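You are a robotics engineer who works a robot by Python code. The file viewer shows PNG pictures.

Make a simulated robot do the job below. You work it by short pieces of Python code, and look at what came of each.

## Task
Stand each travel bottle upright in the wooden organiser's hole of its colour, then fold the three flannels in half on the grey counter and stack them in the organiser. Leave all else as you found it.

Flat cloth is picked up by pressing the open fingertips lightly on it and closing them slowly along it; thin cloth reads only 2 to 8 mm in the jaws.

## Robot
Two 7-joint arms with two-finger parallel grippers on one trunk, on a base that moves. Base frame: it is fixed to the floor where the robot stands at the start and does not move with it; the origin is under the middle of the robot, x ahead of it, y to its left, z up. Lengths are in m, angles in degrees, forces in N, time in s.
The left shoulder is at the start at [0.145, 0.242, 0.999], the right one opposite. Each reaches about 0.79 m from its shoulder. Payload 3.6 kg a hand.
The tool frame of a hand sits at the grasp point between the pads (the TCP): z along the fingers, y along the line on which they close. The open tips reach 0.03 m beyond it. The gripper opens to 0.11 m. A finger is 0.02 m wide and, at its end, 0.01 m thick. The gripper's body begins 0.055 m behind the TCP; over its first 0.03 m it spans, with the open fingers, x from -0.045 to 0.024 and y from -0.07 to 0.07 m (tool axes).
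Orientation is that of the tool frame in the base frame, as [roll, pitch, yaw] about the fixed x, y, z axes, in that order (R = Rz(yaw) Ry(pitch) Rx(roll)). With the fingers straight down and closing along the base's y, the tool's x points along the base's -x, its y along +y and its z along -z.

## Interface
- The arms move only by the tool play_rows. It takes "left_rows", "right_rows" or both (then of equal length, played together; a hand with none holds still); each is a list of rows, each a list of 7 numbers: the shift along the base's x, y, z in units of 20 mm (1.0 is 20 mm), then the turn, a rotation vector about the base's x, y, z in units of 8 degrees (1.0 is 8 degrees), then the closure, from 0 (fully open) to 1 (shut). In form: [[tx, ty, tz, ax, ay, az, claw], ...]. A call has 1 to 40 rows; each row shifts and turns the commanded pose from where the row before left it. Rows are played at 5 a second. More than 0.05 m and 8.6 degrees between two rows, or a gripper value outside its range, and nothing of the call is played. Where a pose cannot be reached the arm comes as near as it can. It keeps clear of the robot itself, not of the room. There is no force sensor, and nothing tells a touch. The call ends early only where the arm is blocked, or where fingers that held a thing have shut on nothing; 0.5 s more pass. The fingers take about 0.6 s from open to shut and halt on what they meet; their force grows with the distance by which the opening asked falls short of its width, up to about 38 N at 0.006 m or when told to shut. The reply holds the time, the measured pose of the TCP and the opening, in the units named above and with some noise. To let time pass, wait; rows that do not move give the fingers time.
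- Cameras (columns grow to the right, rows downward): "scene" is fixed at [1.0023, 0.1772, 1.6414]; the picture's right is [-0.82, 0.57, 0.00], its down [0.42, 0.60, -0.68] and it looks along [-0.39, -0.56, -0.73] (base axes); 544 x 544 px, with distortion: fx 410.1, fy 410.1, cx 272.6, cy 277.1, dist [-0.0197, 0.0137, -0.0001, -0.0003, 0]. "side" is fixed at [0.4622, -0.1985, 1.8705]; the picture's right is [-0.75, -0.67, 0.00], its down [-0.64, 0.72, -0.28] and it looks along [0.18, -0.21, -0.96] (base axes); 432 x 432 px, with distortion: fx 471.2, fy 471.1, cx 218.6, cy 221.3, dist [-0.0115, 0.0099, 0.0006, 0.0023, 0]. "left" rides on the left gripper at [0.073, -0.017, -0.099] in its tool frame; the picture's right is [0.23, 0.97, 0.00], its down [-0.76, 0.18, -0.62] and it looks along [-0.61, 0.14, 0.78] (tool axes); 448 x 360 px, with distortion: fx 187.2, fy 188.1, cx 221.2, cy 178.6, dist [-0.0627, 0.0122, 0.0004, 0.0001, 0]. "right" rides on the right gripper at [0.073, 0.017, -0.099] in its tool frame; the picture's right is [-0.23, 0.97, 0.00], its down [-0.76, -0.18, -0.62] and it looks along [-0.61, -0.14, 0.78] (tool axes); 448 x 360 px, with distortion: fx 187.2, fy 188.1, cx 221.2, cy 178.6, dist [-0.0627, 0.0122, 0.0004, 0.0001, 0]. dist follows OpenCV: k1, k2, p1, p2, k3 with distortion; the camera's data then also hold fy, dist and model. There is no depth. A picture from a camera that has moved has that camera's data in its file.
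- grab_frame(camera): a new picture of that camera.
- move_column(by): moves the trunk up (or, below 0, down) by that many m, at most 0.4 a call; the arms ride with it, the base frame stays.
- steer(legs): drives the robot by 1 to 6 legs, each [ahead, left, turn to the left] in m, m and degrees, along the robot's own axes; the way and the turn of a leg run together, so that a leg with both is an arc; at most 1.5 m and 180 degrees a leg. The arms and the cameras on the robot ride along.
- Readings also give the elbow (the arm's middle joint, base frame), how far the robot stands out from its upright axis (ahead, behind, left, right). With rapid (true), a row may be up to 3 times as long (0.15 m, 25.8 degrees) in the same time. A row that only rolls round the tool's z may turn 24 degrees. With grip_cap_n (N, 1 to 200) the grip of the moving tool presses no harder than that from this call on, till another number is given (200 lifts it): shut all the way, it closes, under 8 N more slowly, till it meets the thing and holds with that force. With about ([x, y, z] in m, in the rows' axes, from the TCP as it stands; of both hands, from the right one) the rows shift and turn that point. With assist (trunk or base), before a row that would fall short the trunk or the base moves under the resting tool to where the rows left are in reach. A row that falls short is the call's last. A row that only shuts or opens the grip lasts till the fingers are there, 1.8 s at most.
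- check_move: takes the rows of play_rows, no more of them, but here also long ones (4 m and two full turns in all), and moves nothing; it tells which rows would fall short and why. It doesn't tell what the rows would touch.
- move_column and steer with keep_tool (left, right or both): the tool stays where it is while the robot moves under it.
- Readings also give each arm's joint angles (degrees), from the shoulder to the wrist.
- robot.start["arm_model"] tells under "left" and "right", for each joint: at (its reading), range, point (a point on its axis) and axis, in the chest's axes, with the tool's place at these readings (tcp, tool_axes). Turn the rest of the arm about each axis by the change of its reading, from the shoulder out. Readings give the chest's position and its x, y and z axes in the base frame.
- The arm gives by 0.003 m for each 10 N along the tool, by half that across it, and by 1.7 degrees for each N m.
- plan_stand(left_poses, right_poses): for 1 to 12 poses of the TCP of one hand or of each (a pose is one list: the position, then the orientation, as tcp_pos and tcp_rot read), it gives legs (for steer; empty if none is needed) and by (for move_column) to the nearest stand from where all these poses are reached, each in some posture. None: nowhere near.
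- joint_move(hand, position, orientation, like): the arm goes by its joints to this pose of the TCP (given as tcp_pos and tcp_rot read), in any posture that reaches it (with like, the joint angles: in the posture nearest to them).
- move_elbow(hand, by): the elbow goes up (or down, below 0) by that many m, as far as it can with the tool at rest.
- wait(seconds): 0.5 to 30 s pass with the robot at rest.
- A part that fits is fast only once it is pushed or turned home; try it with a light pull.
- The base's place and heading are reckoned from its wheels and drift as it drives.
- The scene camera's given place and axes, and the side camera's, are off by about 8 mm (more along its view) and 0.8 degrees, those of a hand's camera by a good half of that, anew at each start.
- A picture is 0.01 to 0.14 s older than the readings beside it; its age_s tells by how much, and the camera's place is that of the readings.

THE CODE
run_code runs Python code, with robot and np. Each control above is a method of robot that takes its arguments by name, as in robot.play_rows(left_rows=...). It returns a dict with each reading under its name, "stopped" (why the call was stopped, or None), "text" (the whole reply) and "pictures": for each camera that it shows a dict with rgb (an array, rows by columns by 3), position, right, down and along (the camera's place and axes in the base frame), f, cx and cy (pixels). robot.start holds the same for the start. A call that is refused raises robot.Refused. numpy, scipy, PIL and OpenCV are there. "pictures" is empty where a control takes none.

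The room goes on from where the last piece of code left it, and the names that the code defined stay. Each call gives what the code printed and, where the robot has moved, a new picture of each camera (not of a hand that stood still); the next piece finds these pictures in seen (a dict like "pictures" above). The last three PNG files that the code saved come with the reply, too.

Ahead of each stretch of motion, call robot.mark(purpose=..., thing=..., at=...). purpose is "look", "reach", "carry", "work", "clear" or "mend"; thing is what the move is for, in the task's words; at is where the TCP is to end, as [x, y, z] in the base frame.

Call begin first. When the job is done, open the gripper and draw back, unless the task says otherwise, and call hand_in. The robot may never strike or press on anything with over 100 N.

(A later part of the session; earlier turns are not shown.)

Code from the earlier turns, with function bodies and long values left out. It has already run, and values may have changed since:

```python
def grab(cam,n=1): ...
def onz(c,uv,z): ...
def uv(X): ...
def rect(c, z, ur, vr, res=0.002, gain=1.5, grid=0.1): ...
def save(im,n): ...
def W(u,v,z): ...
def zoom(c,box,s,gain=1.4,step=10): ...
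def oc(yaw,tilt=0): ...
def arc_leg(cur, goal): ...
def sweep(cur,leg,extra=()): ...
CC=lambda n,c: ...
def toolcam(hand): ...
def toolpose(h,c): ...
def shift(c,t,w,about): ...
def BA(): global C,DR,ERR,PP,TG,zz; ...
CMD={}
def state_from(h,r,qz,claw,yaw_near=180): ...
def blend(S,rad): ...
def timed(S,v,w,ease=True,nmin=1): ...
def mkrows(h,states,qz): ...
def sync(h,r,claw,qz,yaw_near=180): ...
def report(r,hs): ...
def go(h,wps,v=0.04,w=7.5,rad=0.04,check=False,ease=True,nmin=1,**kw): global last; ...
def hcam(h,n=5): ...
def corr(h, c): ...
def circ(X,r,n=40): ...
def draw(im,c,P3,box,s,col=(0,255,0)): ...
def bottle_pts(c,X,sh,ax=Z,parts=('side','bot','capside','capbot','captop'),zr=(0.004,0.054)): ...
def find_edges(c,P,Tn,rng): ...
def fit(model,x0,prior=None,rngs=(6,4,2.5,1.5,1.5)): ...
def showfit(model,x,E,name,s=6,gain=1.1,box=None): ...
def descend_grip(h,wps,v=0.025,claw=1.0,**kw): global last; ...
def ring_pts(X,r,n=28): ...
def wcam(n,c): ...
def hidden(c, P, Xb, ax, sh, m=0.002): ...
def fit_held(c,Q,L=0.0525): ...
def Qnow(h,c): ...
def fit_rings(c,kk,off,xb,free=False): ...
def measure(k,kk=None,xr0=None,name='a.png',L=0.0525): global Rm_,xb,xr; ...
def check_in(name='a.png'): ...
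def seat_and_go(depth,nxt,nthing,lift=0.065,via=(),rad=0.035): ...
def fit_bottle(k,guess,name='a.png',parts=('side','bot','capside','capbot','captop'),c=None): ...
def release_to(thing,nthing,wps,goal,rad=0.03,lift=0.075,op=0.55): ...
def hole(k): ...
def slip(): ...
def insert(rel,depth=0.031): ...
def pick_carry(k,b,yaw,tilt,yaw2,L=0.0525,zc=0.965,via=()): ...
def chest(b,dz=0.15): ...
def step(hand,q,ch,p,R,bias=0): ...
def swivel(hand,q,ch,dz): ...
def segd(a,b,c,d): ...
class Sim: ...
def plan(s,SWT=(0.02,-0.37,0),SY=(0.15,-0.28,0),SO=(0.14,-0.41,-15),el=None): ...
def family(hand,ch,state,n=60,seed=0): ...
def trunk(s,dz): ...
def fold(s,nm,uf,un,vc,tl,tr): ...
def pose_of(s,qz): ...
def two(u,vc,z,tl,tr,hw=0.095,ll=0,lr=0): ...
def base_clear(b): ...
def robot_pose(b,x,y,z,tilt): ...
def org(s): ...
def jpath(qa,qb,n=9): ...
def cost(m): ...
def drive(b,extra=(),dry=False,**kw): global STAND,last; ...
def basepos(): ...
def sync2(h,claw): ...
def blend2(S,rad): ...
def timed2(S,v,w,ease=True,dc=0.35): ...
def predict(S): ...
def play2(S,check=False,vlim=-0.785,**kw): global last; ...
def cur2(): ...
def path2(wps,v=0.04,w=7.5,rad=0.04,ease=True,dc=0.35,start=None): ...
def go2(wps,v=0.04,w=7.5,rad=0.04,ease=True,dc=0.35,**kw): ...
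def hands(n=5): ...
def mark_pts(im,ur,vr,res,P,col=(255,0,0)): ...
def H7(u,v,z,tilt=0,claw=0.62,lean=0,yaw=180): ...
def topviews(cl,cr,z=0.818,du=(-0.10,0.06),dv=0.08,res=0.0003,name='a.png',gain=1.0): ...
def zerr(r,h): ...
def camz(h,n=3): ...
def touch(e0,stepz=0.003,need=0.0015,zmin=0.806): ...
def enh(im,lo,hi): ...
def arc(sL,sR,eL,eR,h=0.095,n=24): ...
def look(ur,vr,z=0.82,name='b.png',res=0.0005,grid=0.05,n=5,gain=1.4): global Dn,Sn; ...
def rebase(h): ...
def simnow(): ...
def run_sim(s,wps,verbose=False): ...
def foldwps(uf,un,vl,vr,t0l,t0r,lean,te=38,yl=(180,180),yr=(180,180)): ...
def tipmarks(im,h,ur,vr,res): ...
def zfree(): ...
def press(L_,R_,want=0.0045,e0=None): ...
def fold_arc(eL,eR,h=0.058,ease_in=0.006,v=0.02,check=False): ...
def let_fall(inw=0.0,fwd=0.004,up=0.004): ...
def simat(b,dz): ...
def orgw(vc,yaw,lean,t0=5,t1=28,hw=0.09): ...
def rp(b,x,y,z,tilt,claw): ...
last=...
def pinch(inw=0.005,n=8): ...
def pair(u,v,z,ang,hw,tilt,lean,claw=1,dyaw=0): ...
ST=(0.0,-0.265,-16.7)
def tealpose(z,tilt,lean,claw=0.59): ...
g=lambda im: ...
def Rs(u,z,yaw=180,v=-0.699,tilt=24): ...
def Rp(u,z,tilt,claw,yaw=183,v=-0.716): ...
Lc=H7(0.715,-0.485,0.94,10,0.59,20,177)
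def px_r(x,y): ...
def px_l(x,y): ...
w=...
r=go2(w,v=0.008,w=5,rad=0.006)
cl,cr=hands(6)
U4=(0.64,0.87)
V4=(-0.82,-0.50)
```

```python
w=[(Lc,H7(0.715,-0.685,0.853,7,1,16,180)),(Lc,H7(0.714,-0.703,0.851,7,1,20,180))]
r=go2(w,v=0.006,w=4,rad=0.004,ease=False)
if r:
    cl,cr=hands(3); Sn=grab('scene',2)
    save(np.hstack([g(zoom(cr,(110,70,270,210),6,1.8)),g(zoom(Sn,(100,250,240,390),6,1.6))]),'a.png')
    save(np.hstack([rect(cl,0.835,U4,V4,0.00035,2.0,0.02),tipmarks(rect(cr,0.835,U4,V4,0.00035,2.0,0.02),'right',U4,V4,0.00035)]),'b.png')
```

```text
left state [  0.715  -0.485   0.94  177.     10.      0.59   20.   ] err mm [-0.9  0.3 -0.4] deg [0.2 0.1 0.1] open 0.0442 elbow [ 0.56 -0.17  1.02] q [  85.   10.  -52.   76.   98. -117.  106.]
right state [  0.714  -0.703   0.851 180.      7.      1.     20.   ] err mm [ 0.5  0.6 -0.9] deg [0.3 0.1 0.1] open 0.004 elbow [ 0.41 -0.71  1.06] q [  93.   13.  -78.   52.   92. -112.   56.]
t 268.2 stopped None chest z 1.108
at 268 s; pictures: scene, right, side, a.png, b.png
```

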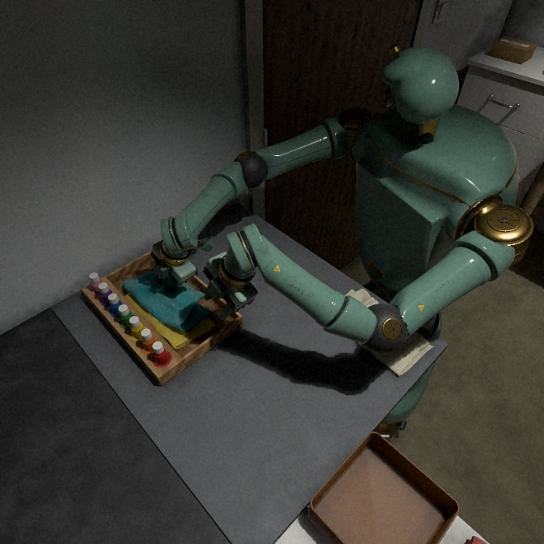

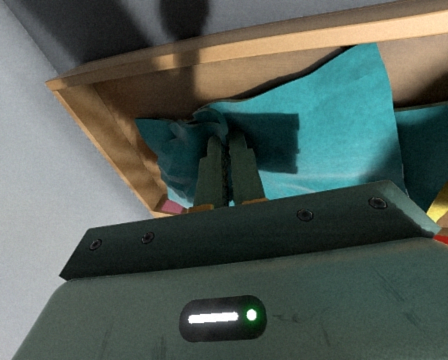

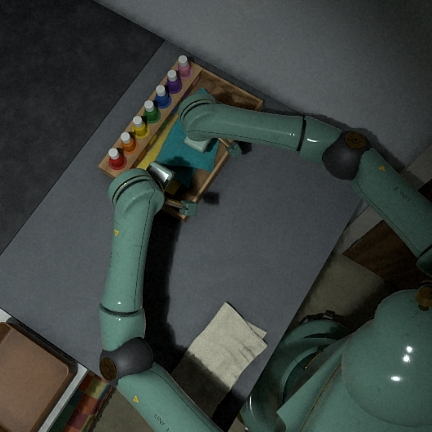

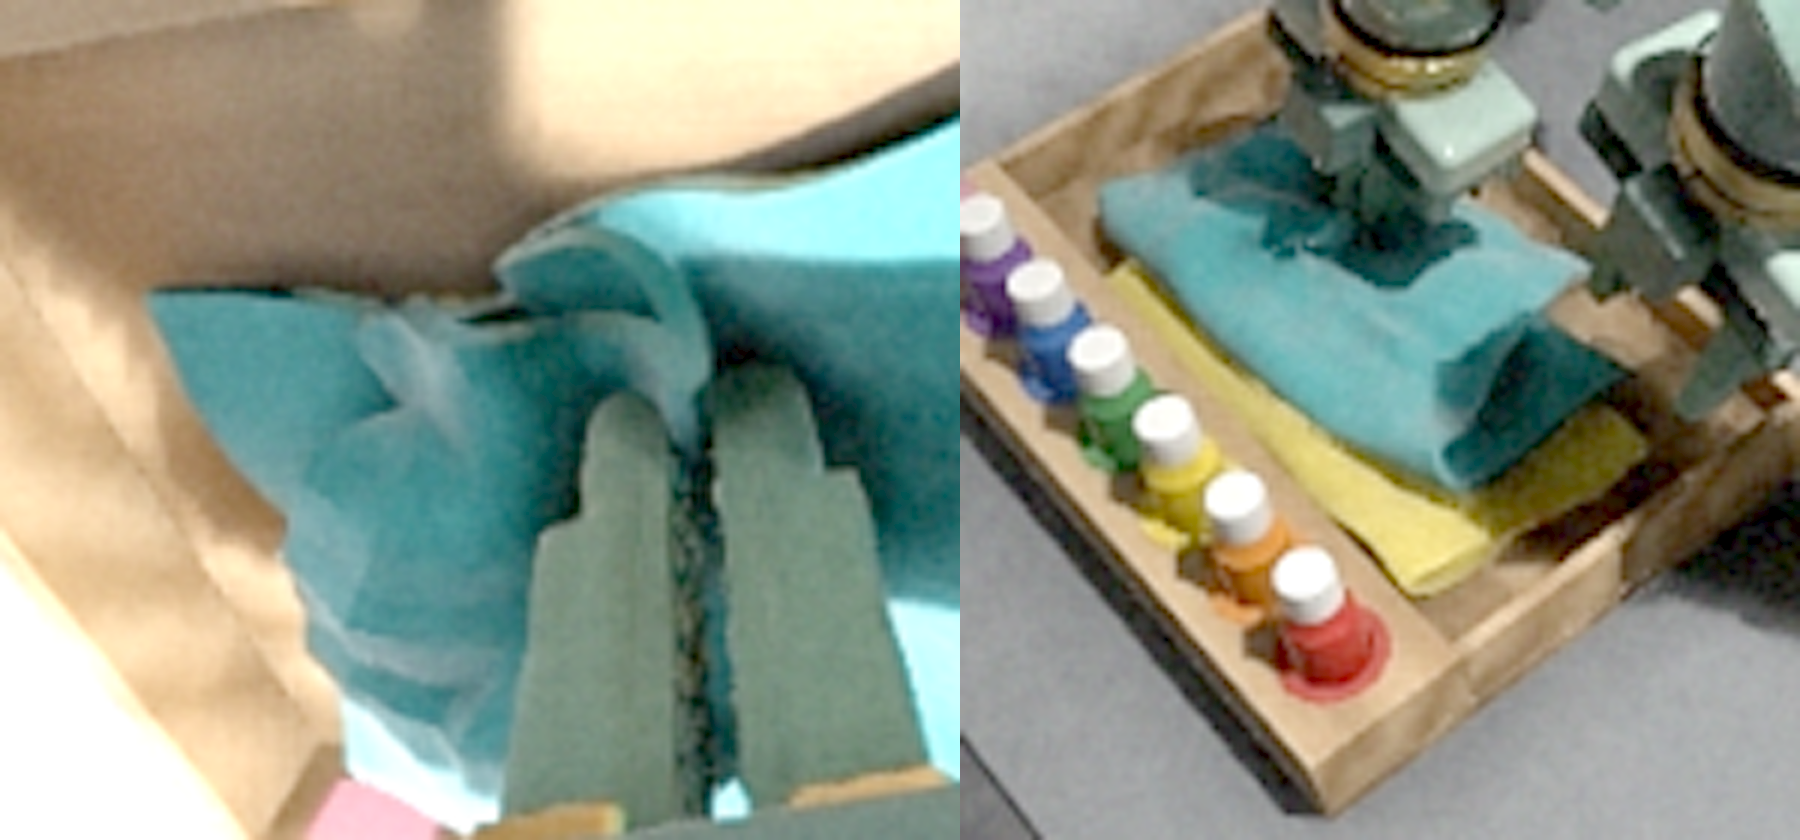

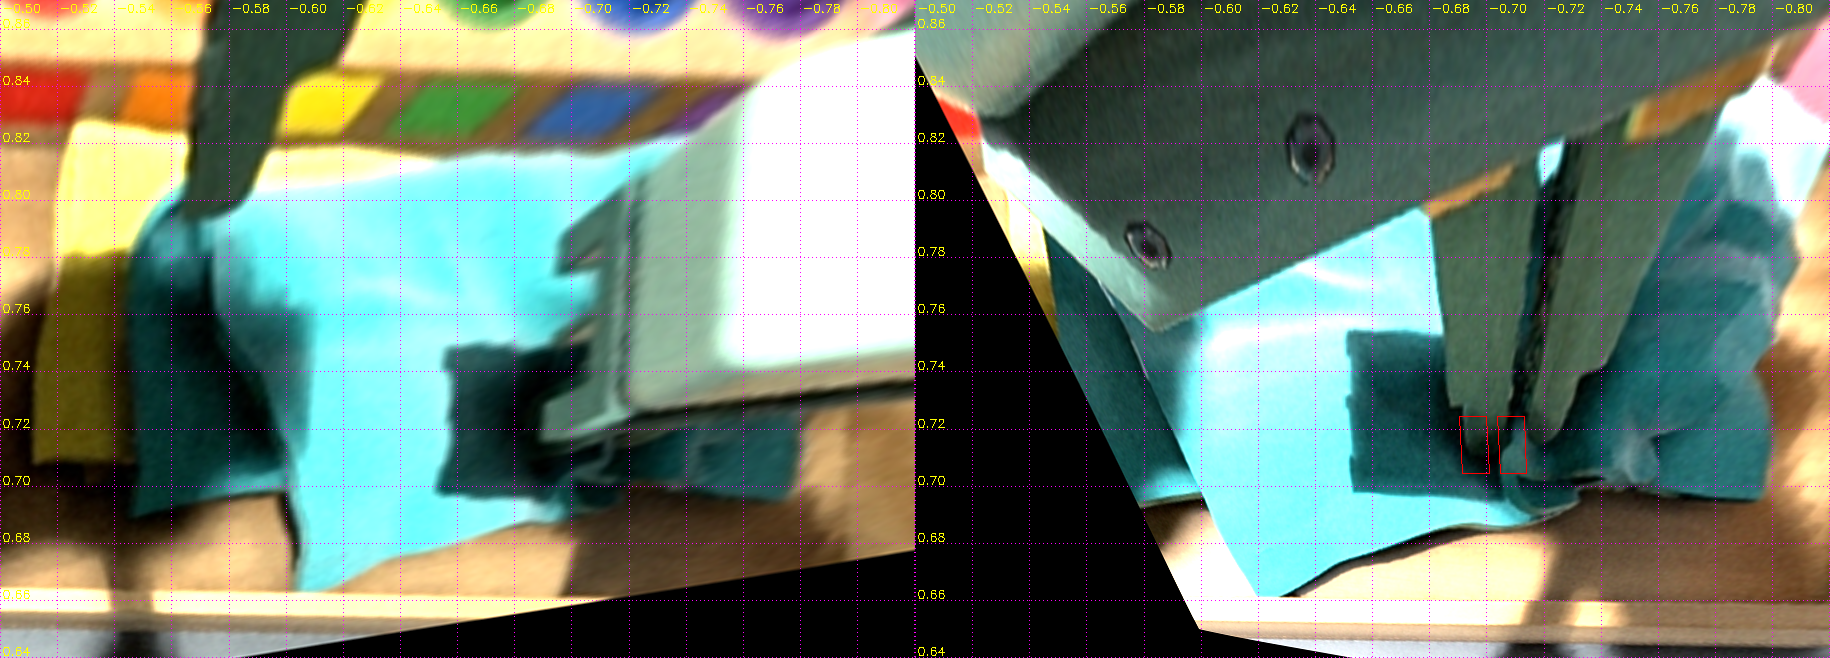

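```python
a=cur2(); b=np.r_[Lc,H7(0.714,-0.705,0.859,7,0.6,12,180)]
S1=np.array([a+(b-a)*f for f in (0.25,0.5,0.75,1,1)])
Lc2=H7(0.69,-0.42,0.95,8,0.59,16,177)
S2=path2([(H7(0.708,-0.47,0.943,9,0.59,19,177),H7(0.712,-0.70,0.888,7,0.6,6,181)),(Lc2,H7(0.695,-0.645,0.895,6,0.66,0,186))],v=0.015,rad=0.012,start=b)
r=play2(np.vstack([S1,S2]))
if r:
    cl,cr=hands(5); Sn=grab('scene',3); Dn=grab('side',3)
    U4=(0.64,0.87);V4=(-0.83,-0.49)
    save(np.hstack([g(zoom(cr,(80,40,400,215),3,1.4)),g(zoom(Sn,(100,255,240,360),5,1.6))]),'a.png')
    save(np.hstack([rect(wcam('scene',Sn),0.83,U4,V4,0.0004,2.0,0.02),tipmarks(rect(cr,0.83,U4,V4,0.0004,2.0,0.02),'right',U4,V4,0.0004)]),'b.png')
```

```text
left state [  0.69  -0.42   0.95 177.     8.     0.59  16.  ] err mm [-1.3 -0.5 -0.6] deg [ 0.3 -0.   0.1] open 0.0442 elbow [ 0.57 -0.12  1.03] q [  86.   21.  -55.   90.  112. -125.  116.]
right state [  0.695  -0.645   0.895 186.      6.      0.66    0.   ] err mm [-0.1 -0.3 -2.3] deg [-0.1  0.2 -0.2] open 0.0385 elbow [ 0.4  -0.73  1.07] q [  94.   17.  -69.   59.  111. -117.   56.]
t 271.2 stopped None chest z 1.1079
at 271 s; pictures: scene, right, left, side, a.png, b.png
```

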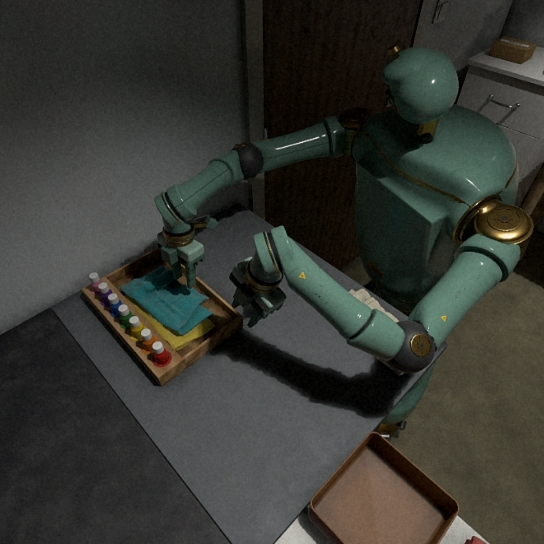

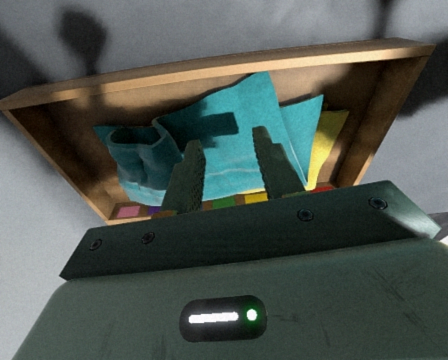

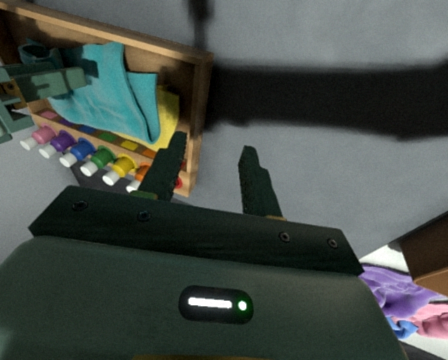

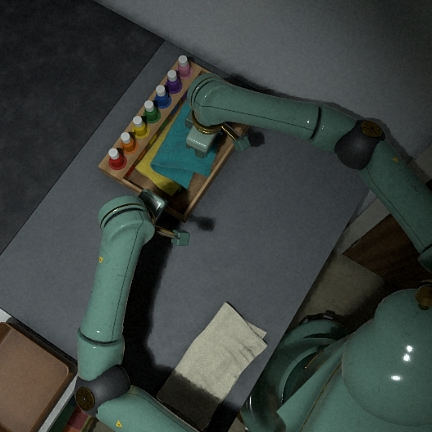

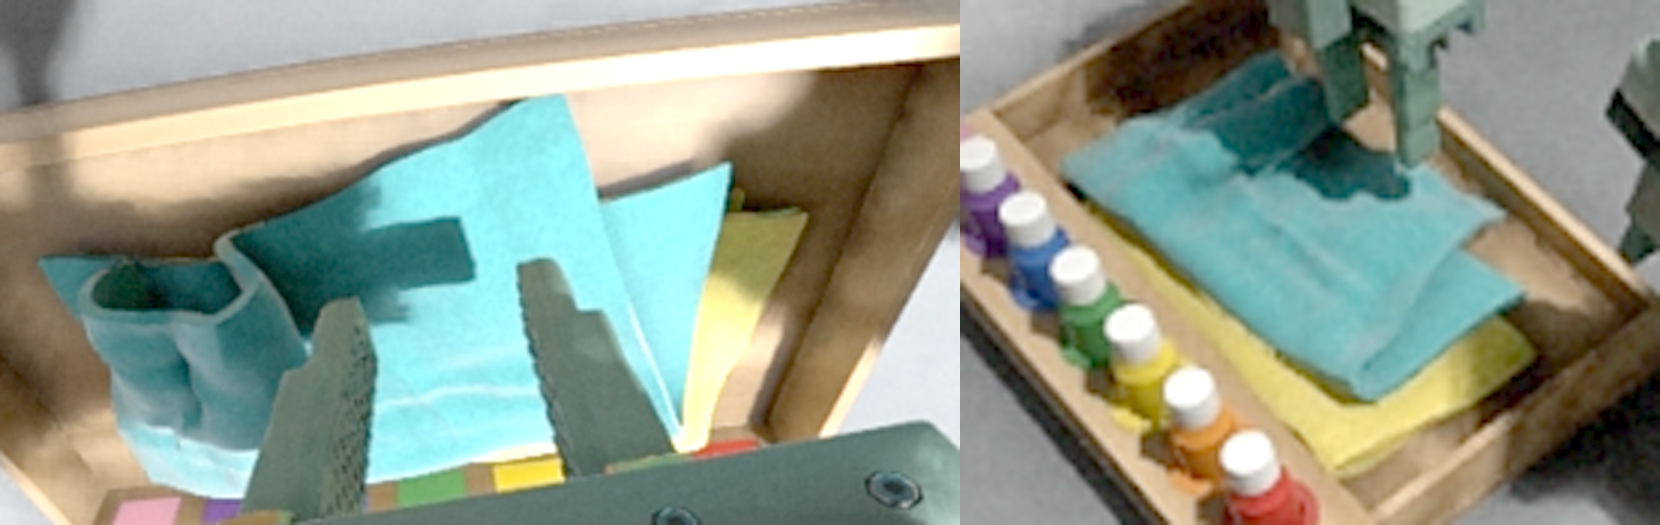

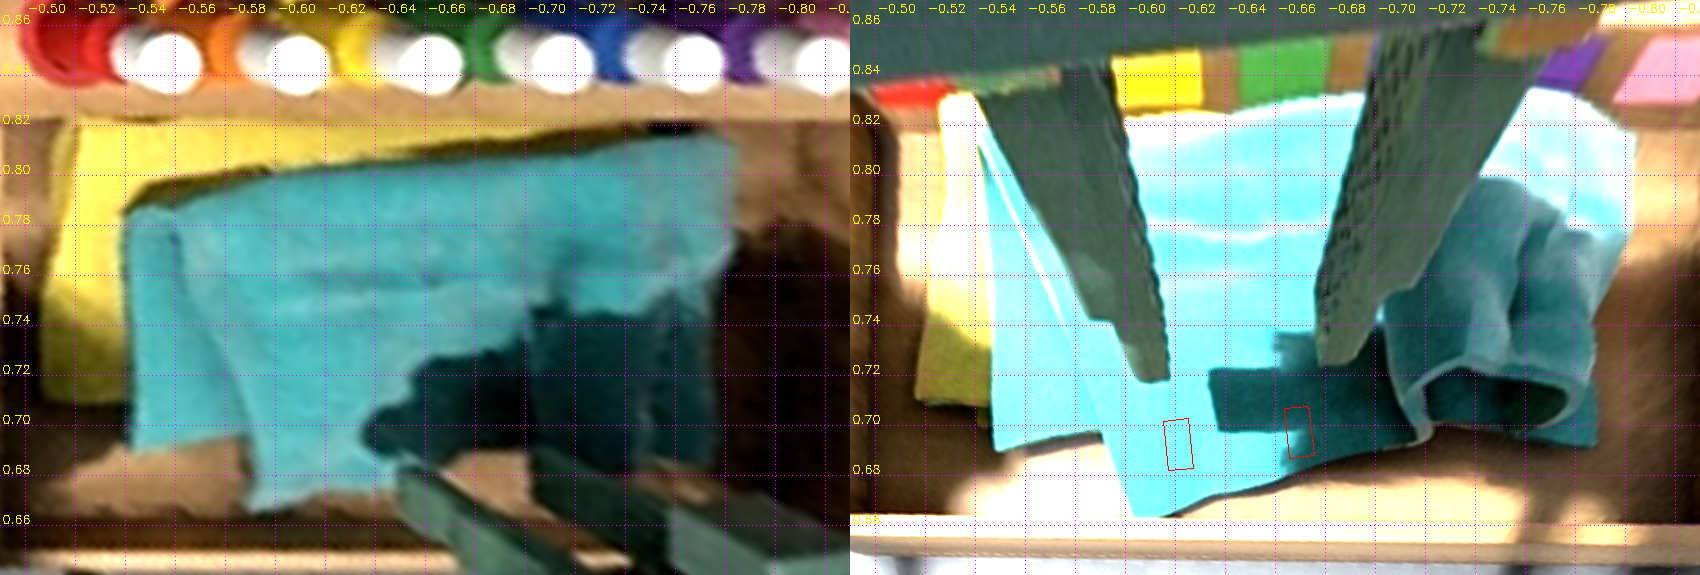

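```python
Lc=CMD['left']['s'].copy()
robot.mark(purpose='mend',thing='teal flannel',at=list(W(0.682,-0.638,0.862)))
def Rq(u,v,z,claw,yaw=186,tilt=6,lean=0): return H7(u,v,z,tilt,claw,lean,yaw)
r=go2([(Lc,Rq(0.685,-0.638,0.862,0.66))],v=0.012,ease=False)
if r:
    e0=camz('right',3)
    r=go2([(Lc,Rq(0.684,-0.638,0.841,0.66)),(Lc,Rq(0.684,-0.638,0.831,0.66))],v=0.008,rad=0.002,ease=False)
    print('give',(camz('right',3)-e0)*1000)
    cr=corr('right',hcam('right',3)); save(g(zoom(cr,(80,40,400,220),4,1.0)),'a.png')
```

```text
left state [  0.69  -0.42   0.95 177.     8.     0.59  16.  ] err mm [-1.4 -0.1 -0.4] deg [ 0.2 -0.1  0.1] open 0.0442 elbow [ 0.57 -0.12  1.03] q [  86.   21.  -55.   90.  112. -125.  116.]
right state [  0.685  -0.638   0.862 186.      6.      0.66    0.   ] err mm [ 0.1  0.4 -2.2] deg [-0.1  0.2 -0.1] open 0.0385 elbow [ 0.39 -0.74  1.05] q [  90.   19.  -70.   64.  107. -114.   57.]
t 272.1 stopped None chest z 1.1079
left state [  0.69  -0.42   0.95 177.     8.     0.59  16.  ] err mm [-0.7  0.1  0.1] deg [ 0.2 -0.1  0.1] open 0.0442 elbow [ 0.57 -0.12  1.03] q [  86.   21.  -55.   89.  111. -125.  116.]
right state [  0.684  -0.638   0.831 186.      6.      0.66    0.   ] err mm [0.4 0.1 4.5] deg [-0.6 -0.6  0. ] open 0.0357 elbow [ 0.39 -0.74  1.03] q [  88.   19.  -70.   64.  103. -110.   55.]
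t 274.9 stopped None chest z 1.1079
give 6.902077481318325
at 275 s; pictures: scene, right, side, a.png
```

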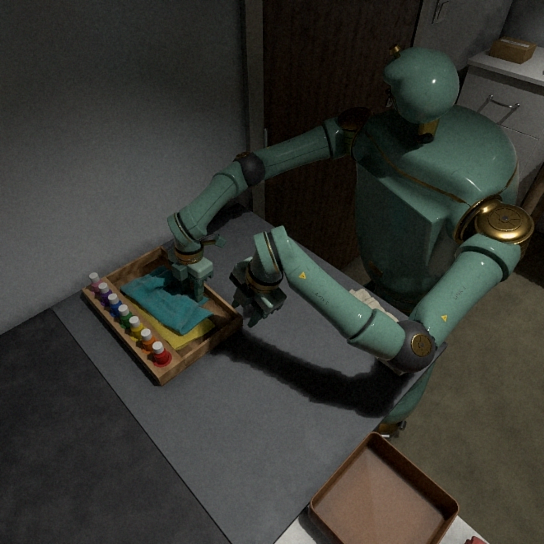

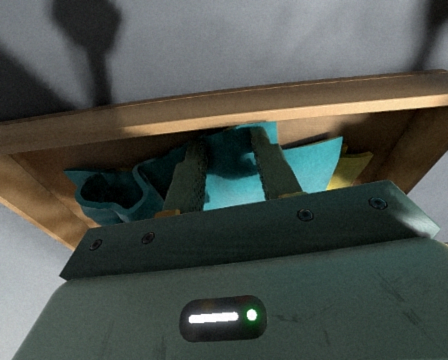

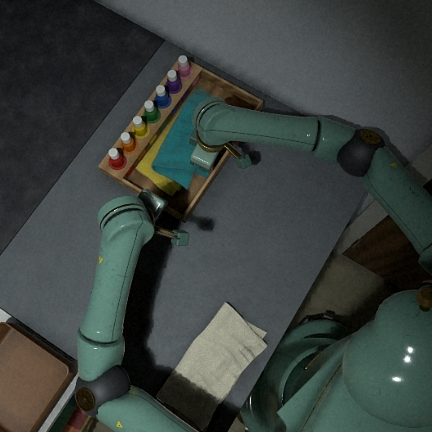

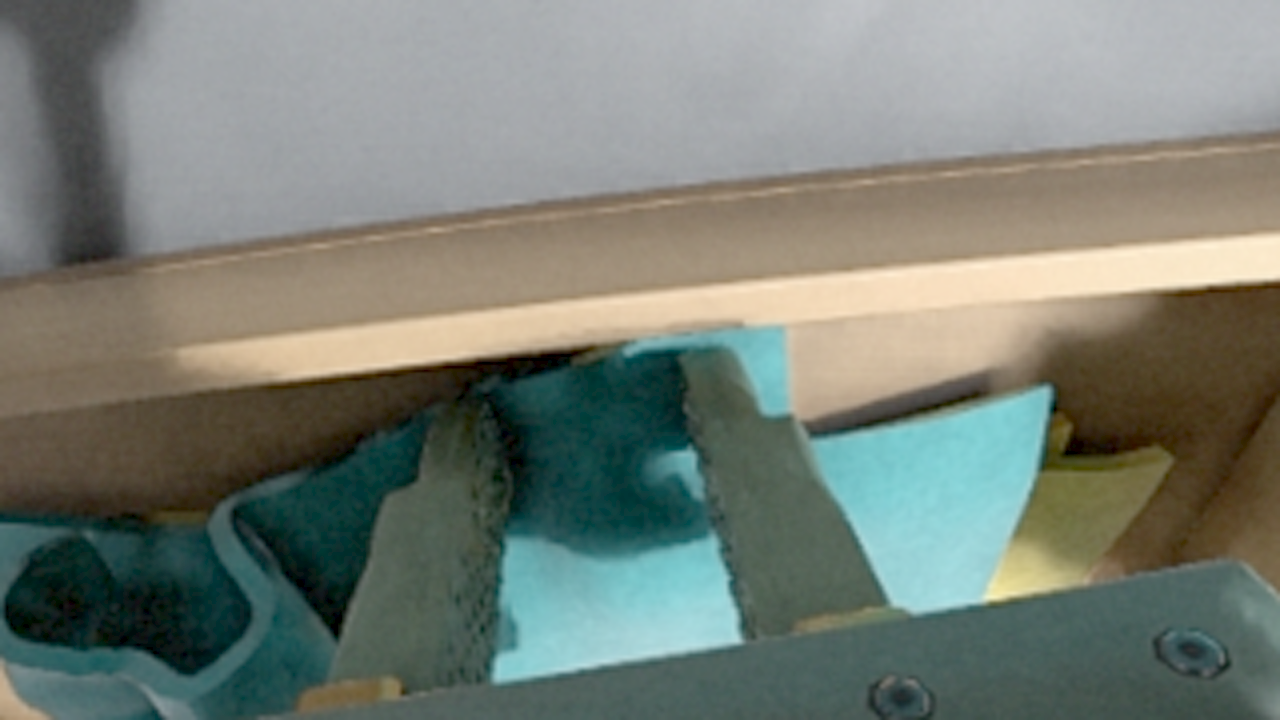

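```python
tgt=np.r_[Lc,Rq(0.6825,-0.651,0.8322,1.0,186,10)]
for it in range(4):
    a=cur2(); a[9]=tgt[9]+0.0005; m=max(2,int(last['right_opening']/0.005))
    if it==0: a[12]=1-last['right_opening']/0.11
    r=play2(np.array([a+(tgt-a)*f for f in np.linspace(0,1,m+1)[1:]]+[tgt]))
    if r is None or not r['stopped']: break
    for h,c in(('left',0.59),('right',1.0 if last['right_opening']<0.012 else 1-last['right_opening']/0.11)): sync2(h,c)
    if last['right_opening']<0.012: break
cr=corr('right',hcam('right',2)); save(g(zoom(cr,(60,40,380,220),4,1.0)),'a.png')
```

```text
left state [  0.69  -0.42   0.95 177.     8.     0.59  16.  ] err mm [-0.5  0.5  0.3] deg [ 0.2 -0.1  0.1] open 0.0442 elbow [ 0.57 -0.12  1.03] q [  86.   21.  -55.   89.  112. -125.  116.]
right state [  0.6825  -0.651    0.8322 186.      10.       1.       0.    ] err mm [0.6 3.1 2.7] deg [ 0.2 -0.1  0.3] open 0.0067 elbow [ 0.38 -0.75  1.02] q [  86.   23.  -69.   69.  100. -106.   53.]
t 276.7 stopped None chest z 1.1079
at 277 s; pictures: scene, right, side, a.png
```

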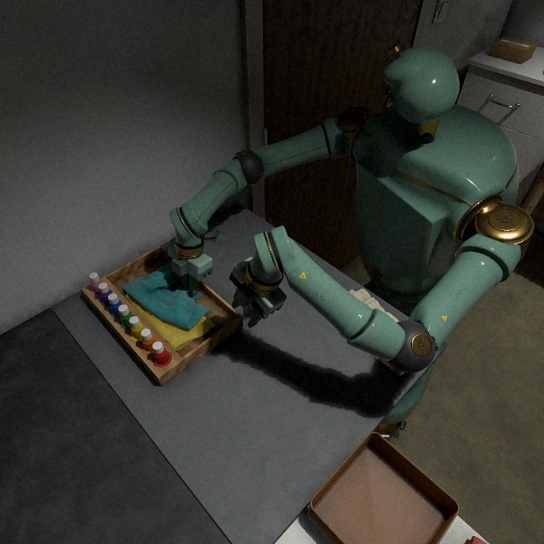

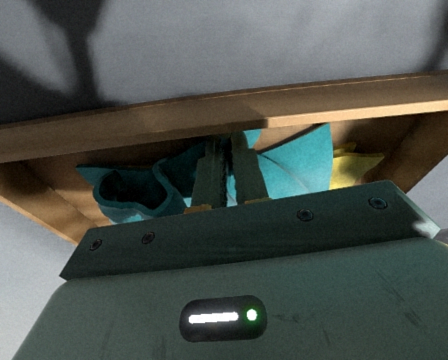

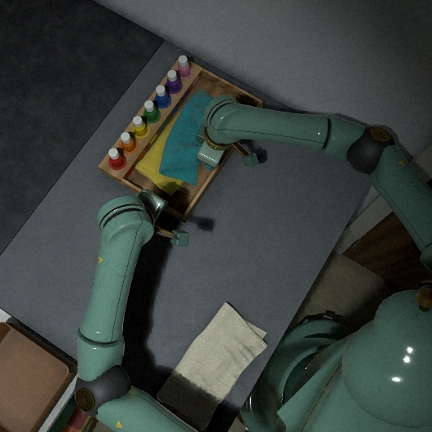

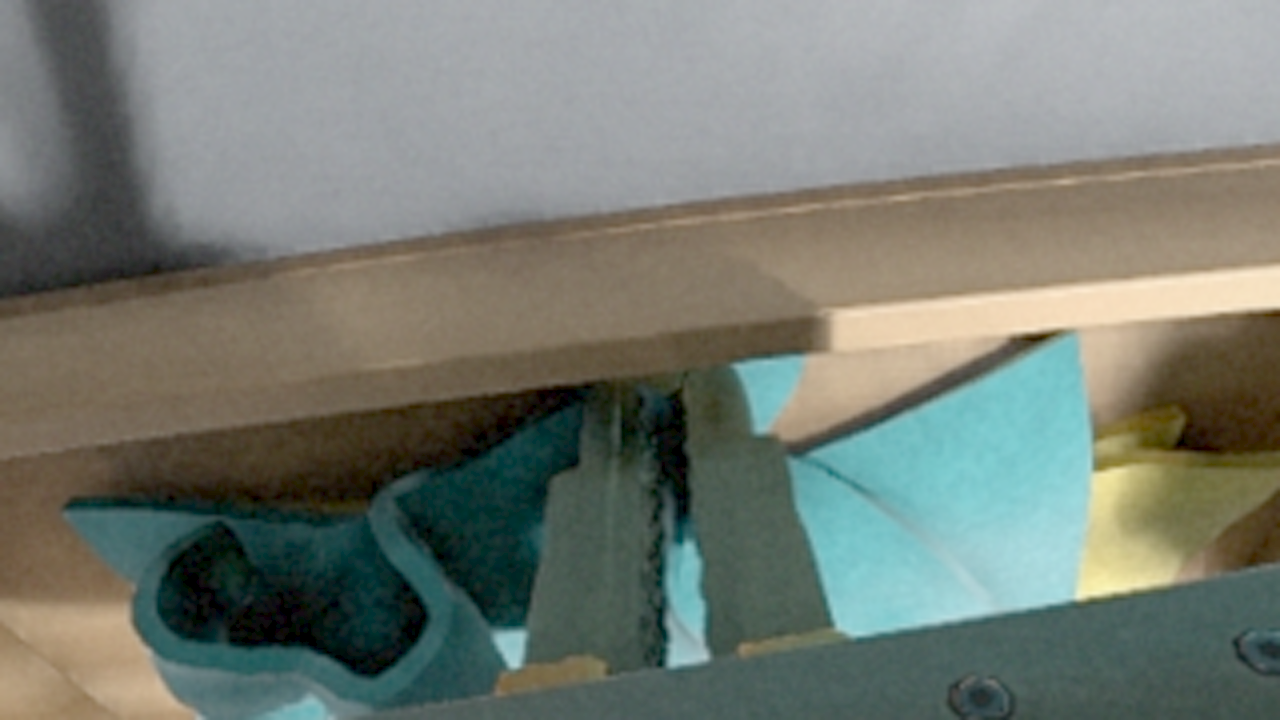

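```python
r=go2([(Lc,Rq(0.685,-0.649,0.848,1,186,9)),(Lc,Rq(0.694,-0.640,0.868,1,183,8))],v=0.008,rad=0.004,ease=False)
cl,cr=hands(3); Sn=grab('scene',3); Dn=grab('side',3)
save(np.hstack([g(zoom(cr,(60,40,380,215),3,1.2)),g(zoom(cl,(0,0,210,175),3,1.3))]),'a.png')
save(np.hstack([rect(wcam('scene',Sn),0.83,U4,V4,0.0004,2.0,0.02),rect(wcam('side',Dn),0.83,U4,V4,0.0004,2.0,0.02)]),'b.png')
```

```text
left state [  0.69  -0.42   0.95 177.     8.     0.59  16.  ] err mm [-0.5 -0.6  0.1] deg [ 0.2 -0.1 -0. ] open 0.0442 elbow [ 0.57 -0.12  1.03] q [  86.   21.  -55.   89.  112. -125.  116.]
right state [  0.694  -0.64    0.868 183.      8.      1.      0.   ] err mm [ 0.4  0.2 -2.3] deg [0.2 0.2 0.1] open 0.0066 elbow [ 0.39 -0.74  1.05] q [  91.   19.  -69.   63.  106. -112.   58.]
t 279.1 stopped None chest z 1.1079
at 279 s; pictures: scene, right, side, a.png, b.png
```

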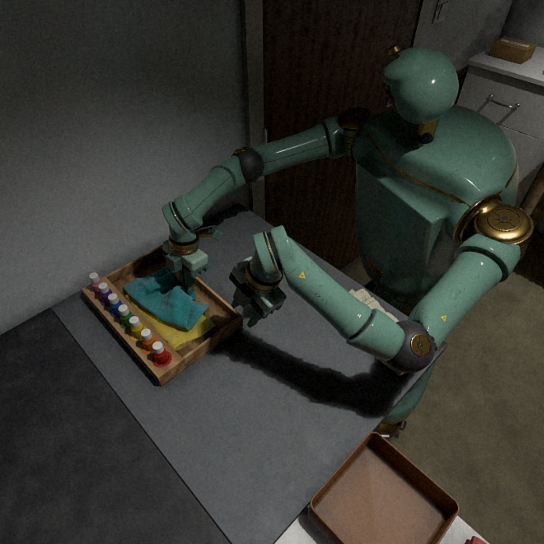

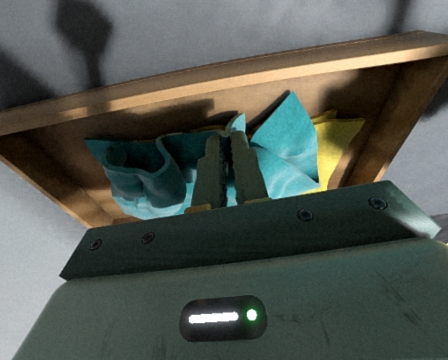

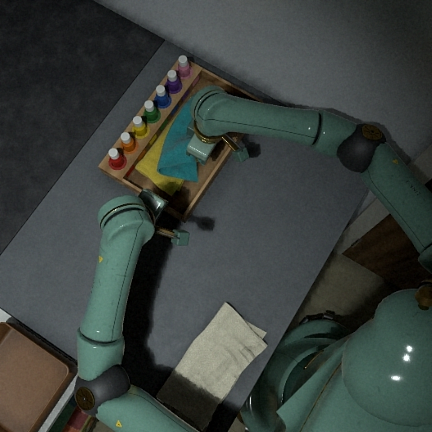

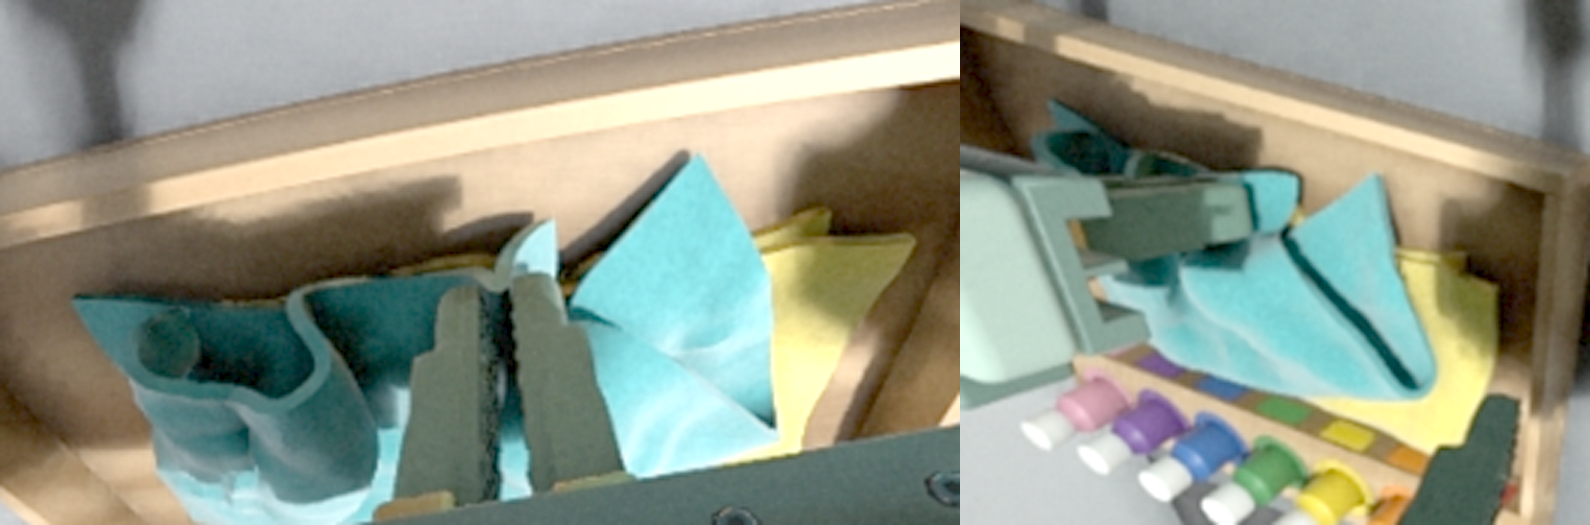

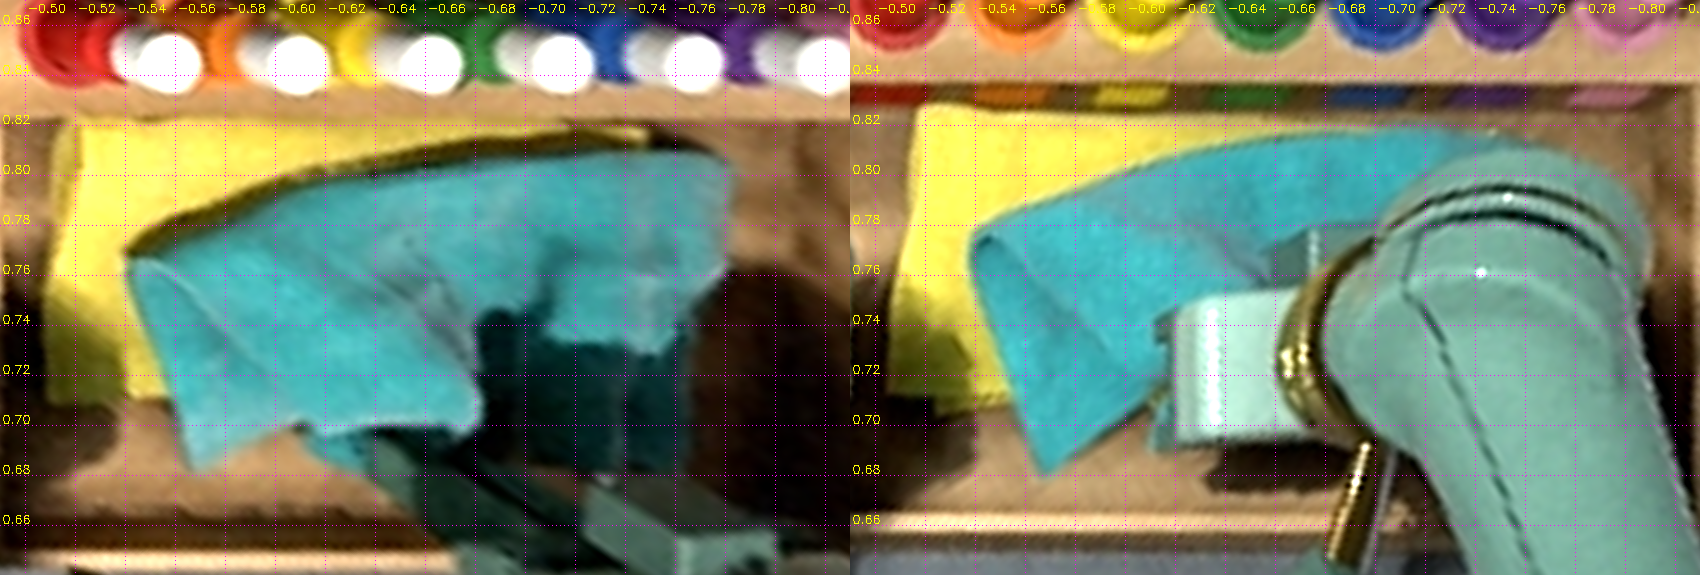

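```python
r=go2([(Lc,Rq(0.712,-0.612,0.888,1,175,8))],v=0.008,ease=False)
cl,cr=hands(3); Sn=grab('scene',3); Dn=grab('side',3)
save(np.hstack([g(zoom(cr,(60,20,380,195),3,1.2)),g(zoom(cl,(0,0,210,175),3,1.3))]),'a.png')
save(np.hstack([rect(wcam('scene',Sn),0.83,U4,V4,0.0004,2.0,0.02),tipmarks(rect(cr,0.83,U4,V4,0.0004,2.0,0.02),'right',U4,V4,0.0004)]),'b.png')
```

```text
left state [  0.69  -0.42   0.95 177.     8.     0.59  16.  ] err mm [-0.7 -0.3 -0.7] deg [ 0.2 -0.1  0.1] open 0.0442 elbow [ 0.57 -0.12  1.03] q [  86.   21.  -55.   90.  112. -125.  116.]
right state [  0.712  -0.612   0.888 175.      8.      1.      0.   ] err mm [-0.2  0.5 -3.1] deg [0.1 0.2 0.1] open 0.0065 elbow [ 0.41 -0.71  1.06] q [  94.   12.  -71.   57.  106. -113.   67.]
t 280.8 stopped None chest z 1.1078
at 281 s; pictures: scene, right, side, a.png, b.png
```

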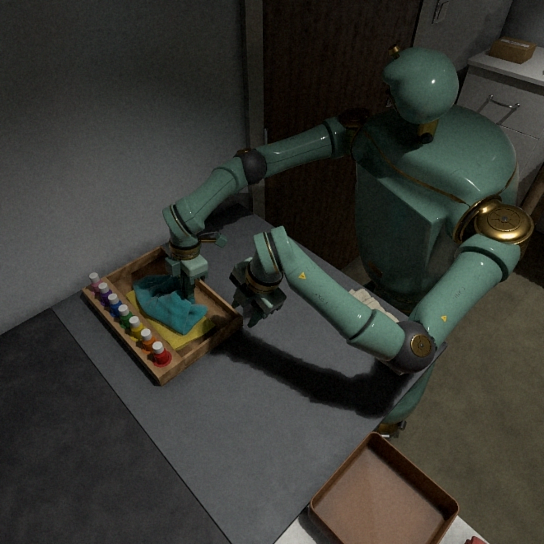

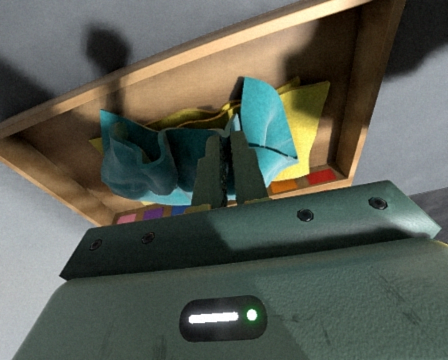

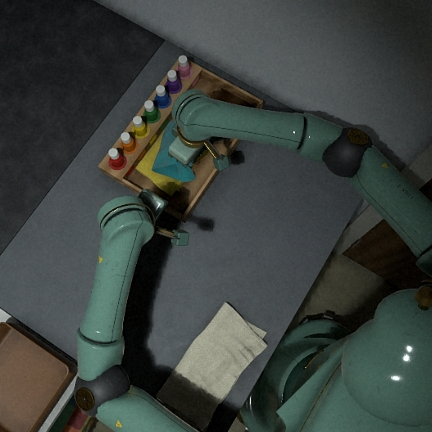

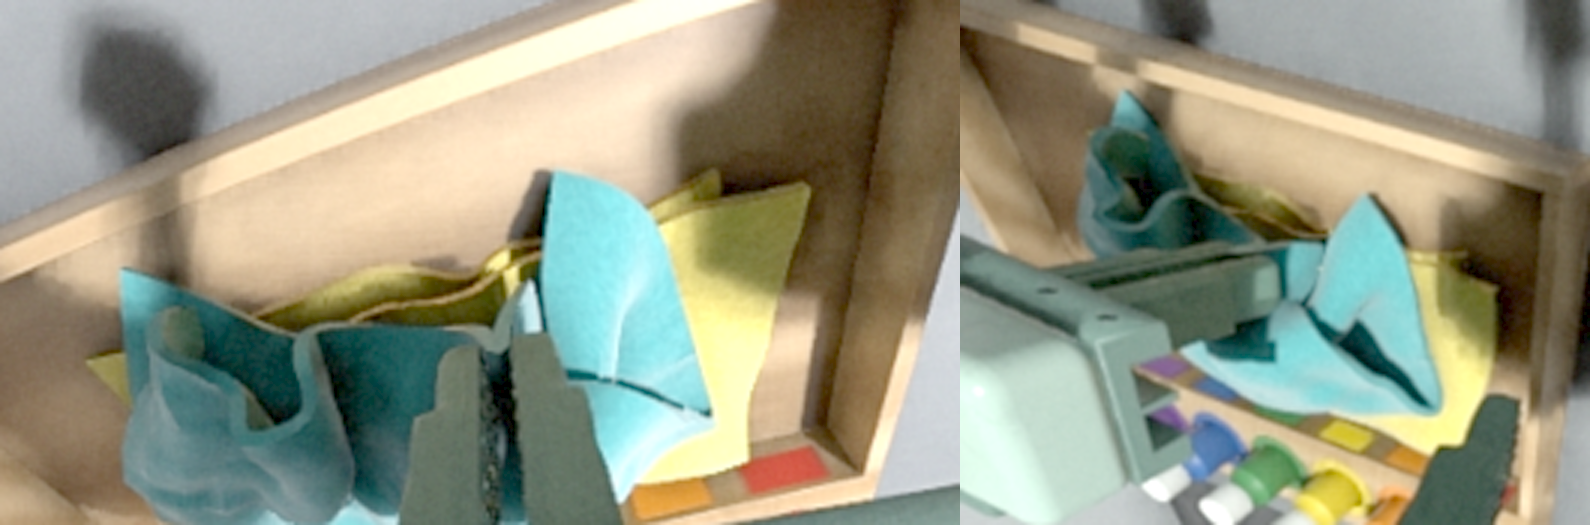

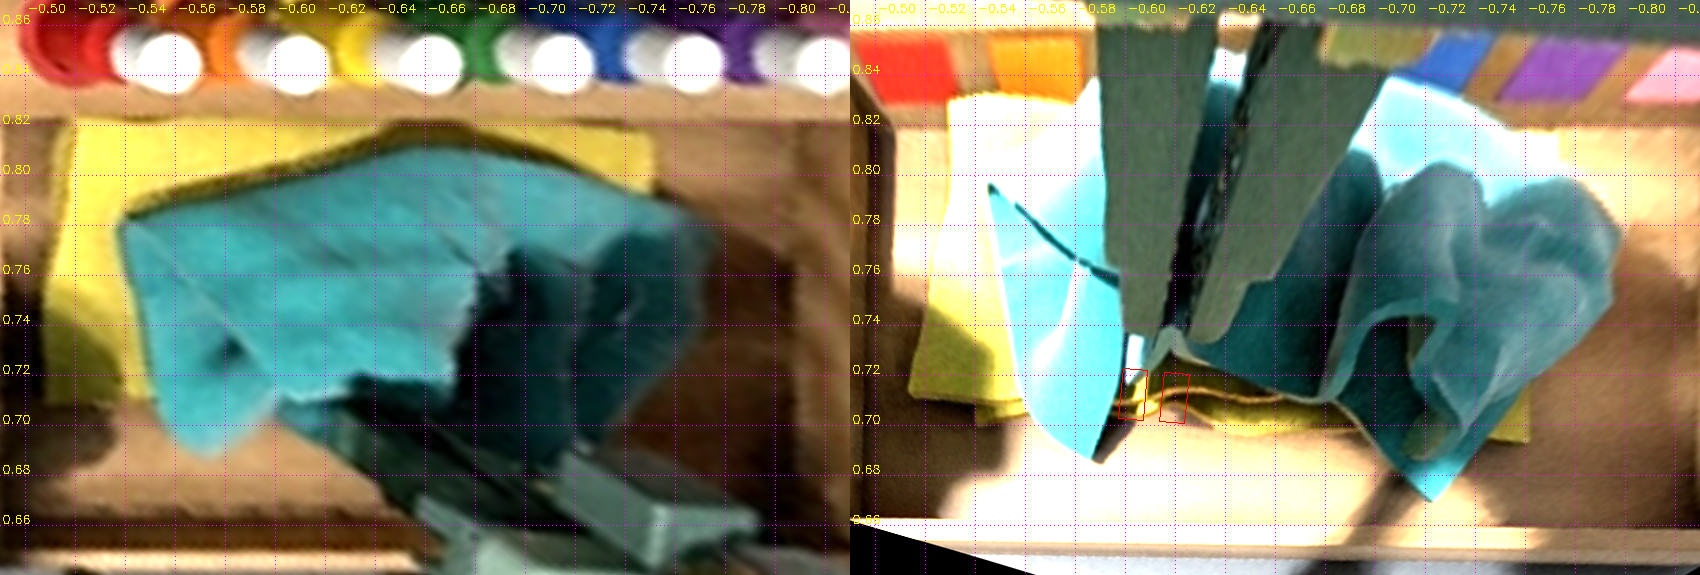

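```python
Lc2=H7(0.66,-0.36,0.97,8,0.59,12,178)
w1=[(Lc,H7(0.722,-0.635,0.95,10,1,2,175)),(H7(0.675,-0.39,0.96,8,0.59,14,177),H7(0.715,-0.65,1.04,14,1,4,172)),(Lc2,H7(0.69,-0.66,1.095,16,1,6,168))]
s=simnow(); print(run_sim(s,w1,True)); s.drive(ST)
Lc3=H7(0.54,-0.22,0.97,5,0.59,4,180)
w2=[(H7(0.55,-0.27,0.97,6,0.59,8,179),H7(0.54,-0.67,1.06,8,1,12,160)),(Lc3,H7(0.50,-0.60,0.97,2,1,8,155)),(Lc3,H7(0.45,-0.51,0.885,0,1,2,155)),(Lc3,H7(0.42,-0.45,0.84,0,1,0,155))]
print(run_sim(s,w2,True))
```

```text
e0.000 vmin -0.71 | el [ 0.57 -0.12  1.03] q [  87   21  -55   89  111 -124  115] | el [ 0.41 -0.7   1.1 ] q [ 101   12  -70   53  110 -118   66] arms 0.27
          e0.000 vmin -0.71 | el [ 0.57 -0.09  1.05] q [  89   26  -57   95  118 -127  120] | el [ 0.41 -0.71  1.15] q [ 110   14  -70   55  116 -126   74] arms 0.30
          e0.000 vmin -0.73 | el [ 0.56 -0.06  1.06] q [  92   32  -60  101  124 -128  125] | el [ 0.39 -0.73  1.18] q [ 117   18  -72   61  124 -133   84] arms 0.33
(np.float64(0.00010285314151351647), np.float64(-0.7300706036878964), np.float64(31.19600132337527), np.float64(1.0315143950640884))
drive     e0.000 vmin -0.73 | el [ 0.47 -0.01  1.06] q [  92   32  -60  101  124 -128  125] | el [ 0.29 -0.68  1.18] q [ 117   18  -72   61  124 -133   84] arms 0.33
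          e0.000 vmin -0.72 | el [0.47 0.02 1.08] q [  95   37  -64  106  131 -130  129] | el [ 0.26 -0.72  1.18] q [ 118   29  -81   73  133 -138   96] arms 0.38
          e0.000 vmin -0.73 | el [0.46 0.06 1.09] q [  98   45  -67  111  137 -132  130] | el [ 0.26 -0.73  1.14] q [ 112   30  -86   88  134 -128  111] arms 0.36
          e0.000 vmin -0.73 | el [0.46 0.06 1.09] q [  99   45  -68  111  137 -131  129] | el [ 0.27 -0.73  1.09] q [ 101   29  -87  103  126 -115  120] arms 0.32
          e0.000 vmin -0.73 | el [0.46 0.06 1.1 ] q [ 100   45  -69  111  137 -130  128] | el [ 0.28 -0.71  1.07] q [  96   24  -90  108  118 -109  128] arms 0.29
(np.float64(5.926552243290891e-05), np.float64(-0.7346150805272743), np.float64(25.51166139195803), np.float64(1.0650616586530124))
at 281 s; pictures: none, as the robot has not moved
```

```python
robot.mark(purpose='mend',thing='teal flannel',at=list(W(0.68,-0.655,1.12)))
r=go2(w1,v=0.018,rad=0.03)
cl,cr=hands(2); Sn=grab('scene',2); Dn=grab('side',2)
save(np.hstack([g(zoom(Sn,(90,200,270,390),5,1.6)),g(zoom(Dn,(90,40,280,230),5,1.4))]),'b.png')
save(np.hstack([g(zoom(cl,(0,0,448,260),2,1.2)),g(zoom(cr,(0,0,448,260),2,1.0))]),'a.png')
```

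```text
left state [  0.66  -0.36   0.97 178.     8.     0.59  12.  ] err mm [-0.6  0.1 -0.3] deg [-0.1  0.2 -0.2] open 0.0442 elbow [ 0.57 -0.06  1.06] q [  90.   31.  -58.  102.  124. -130.  126.]
right state [  0.69   -0.66    1.095 168.     16.      1.      6.   ] err mm [-0.2  0.5 -2.4] deg [ 0.   0.1 -0. ] open 0.0064 elbow [ 0.39 -0.73  1.18] q [ 116.   18.  -73.   62.  124. -133.   85.]
t 284.2 stopped None chest z 1.1082
at 287 s; pictures: scene, right, left, side, b.png, a.png
```

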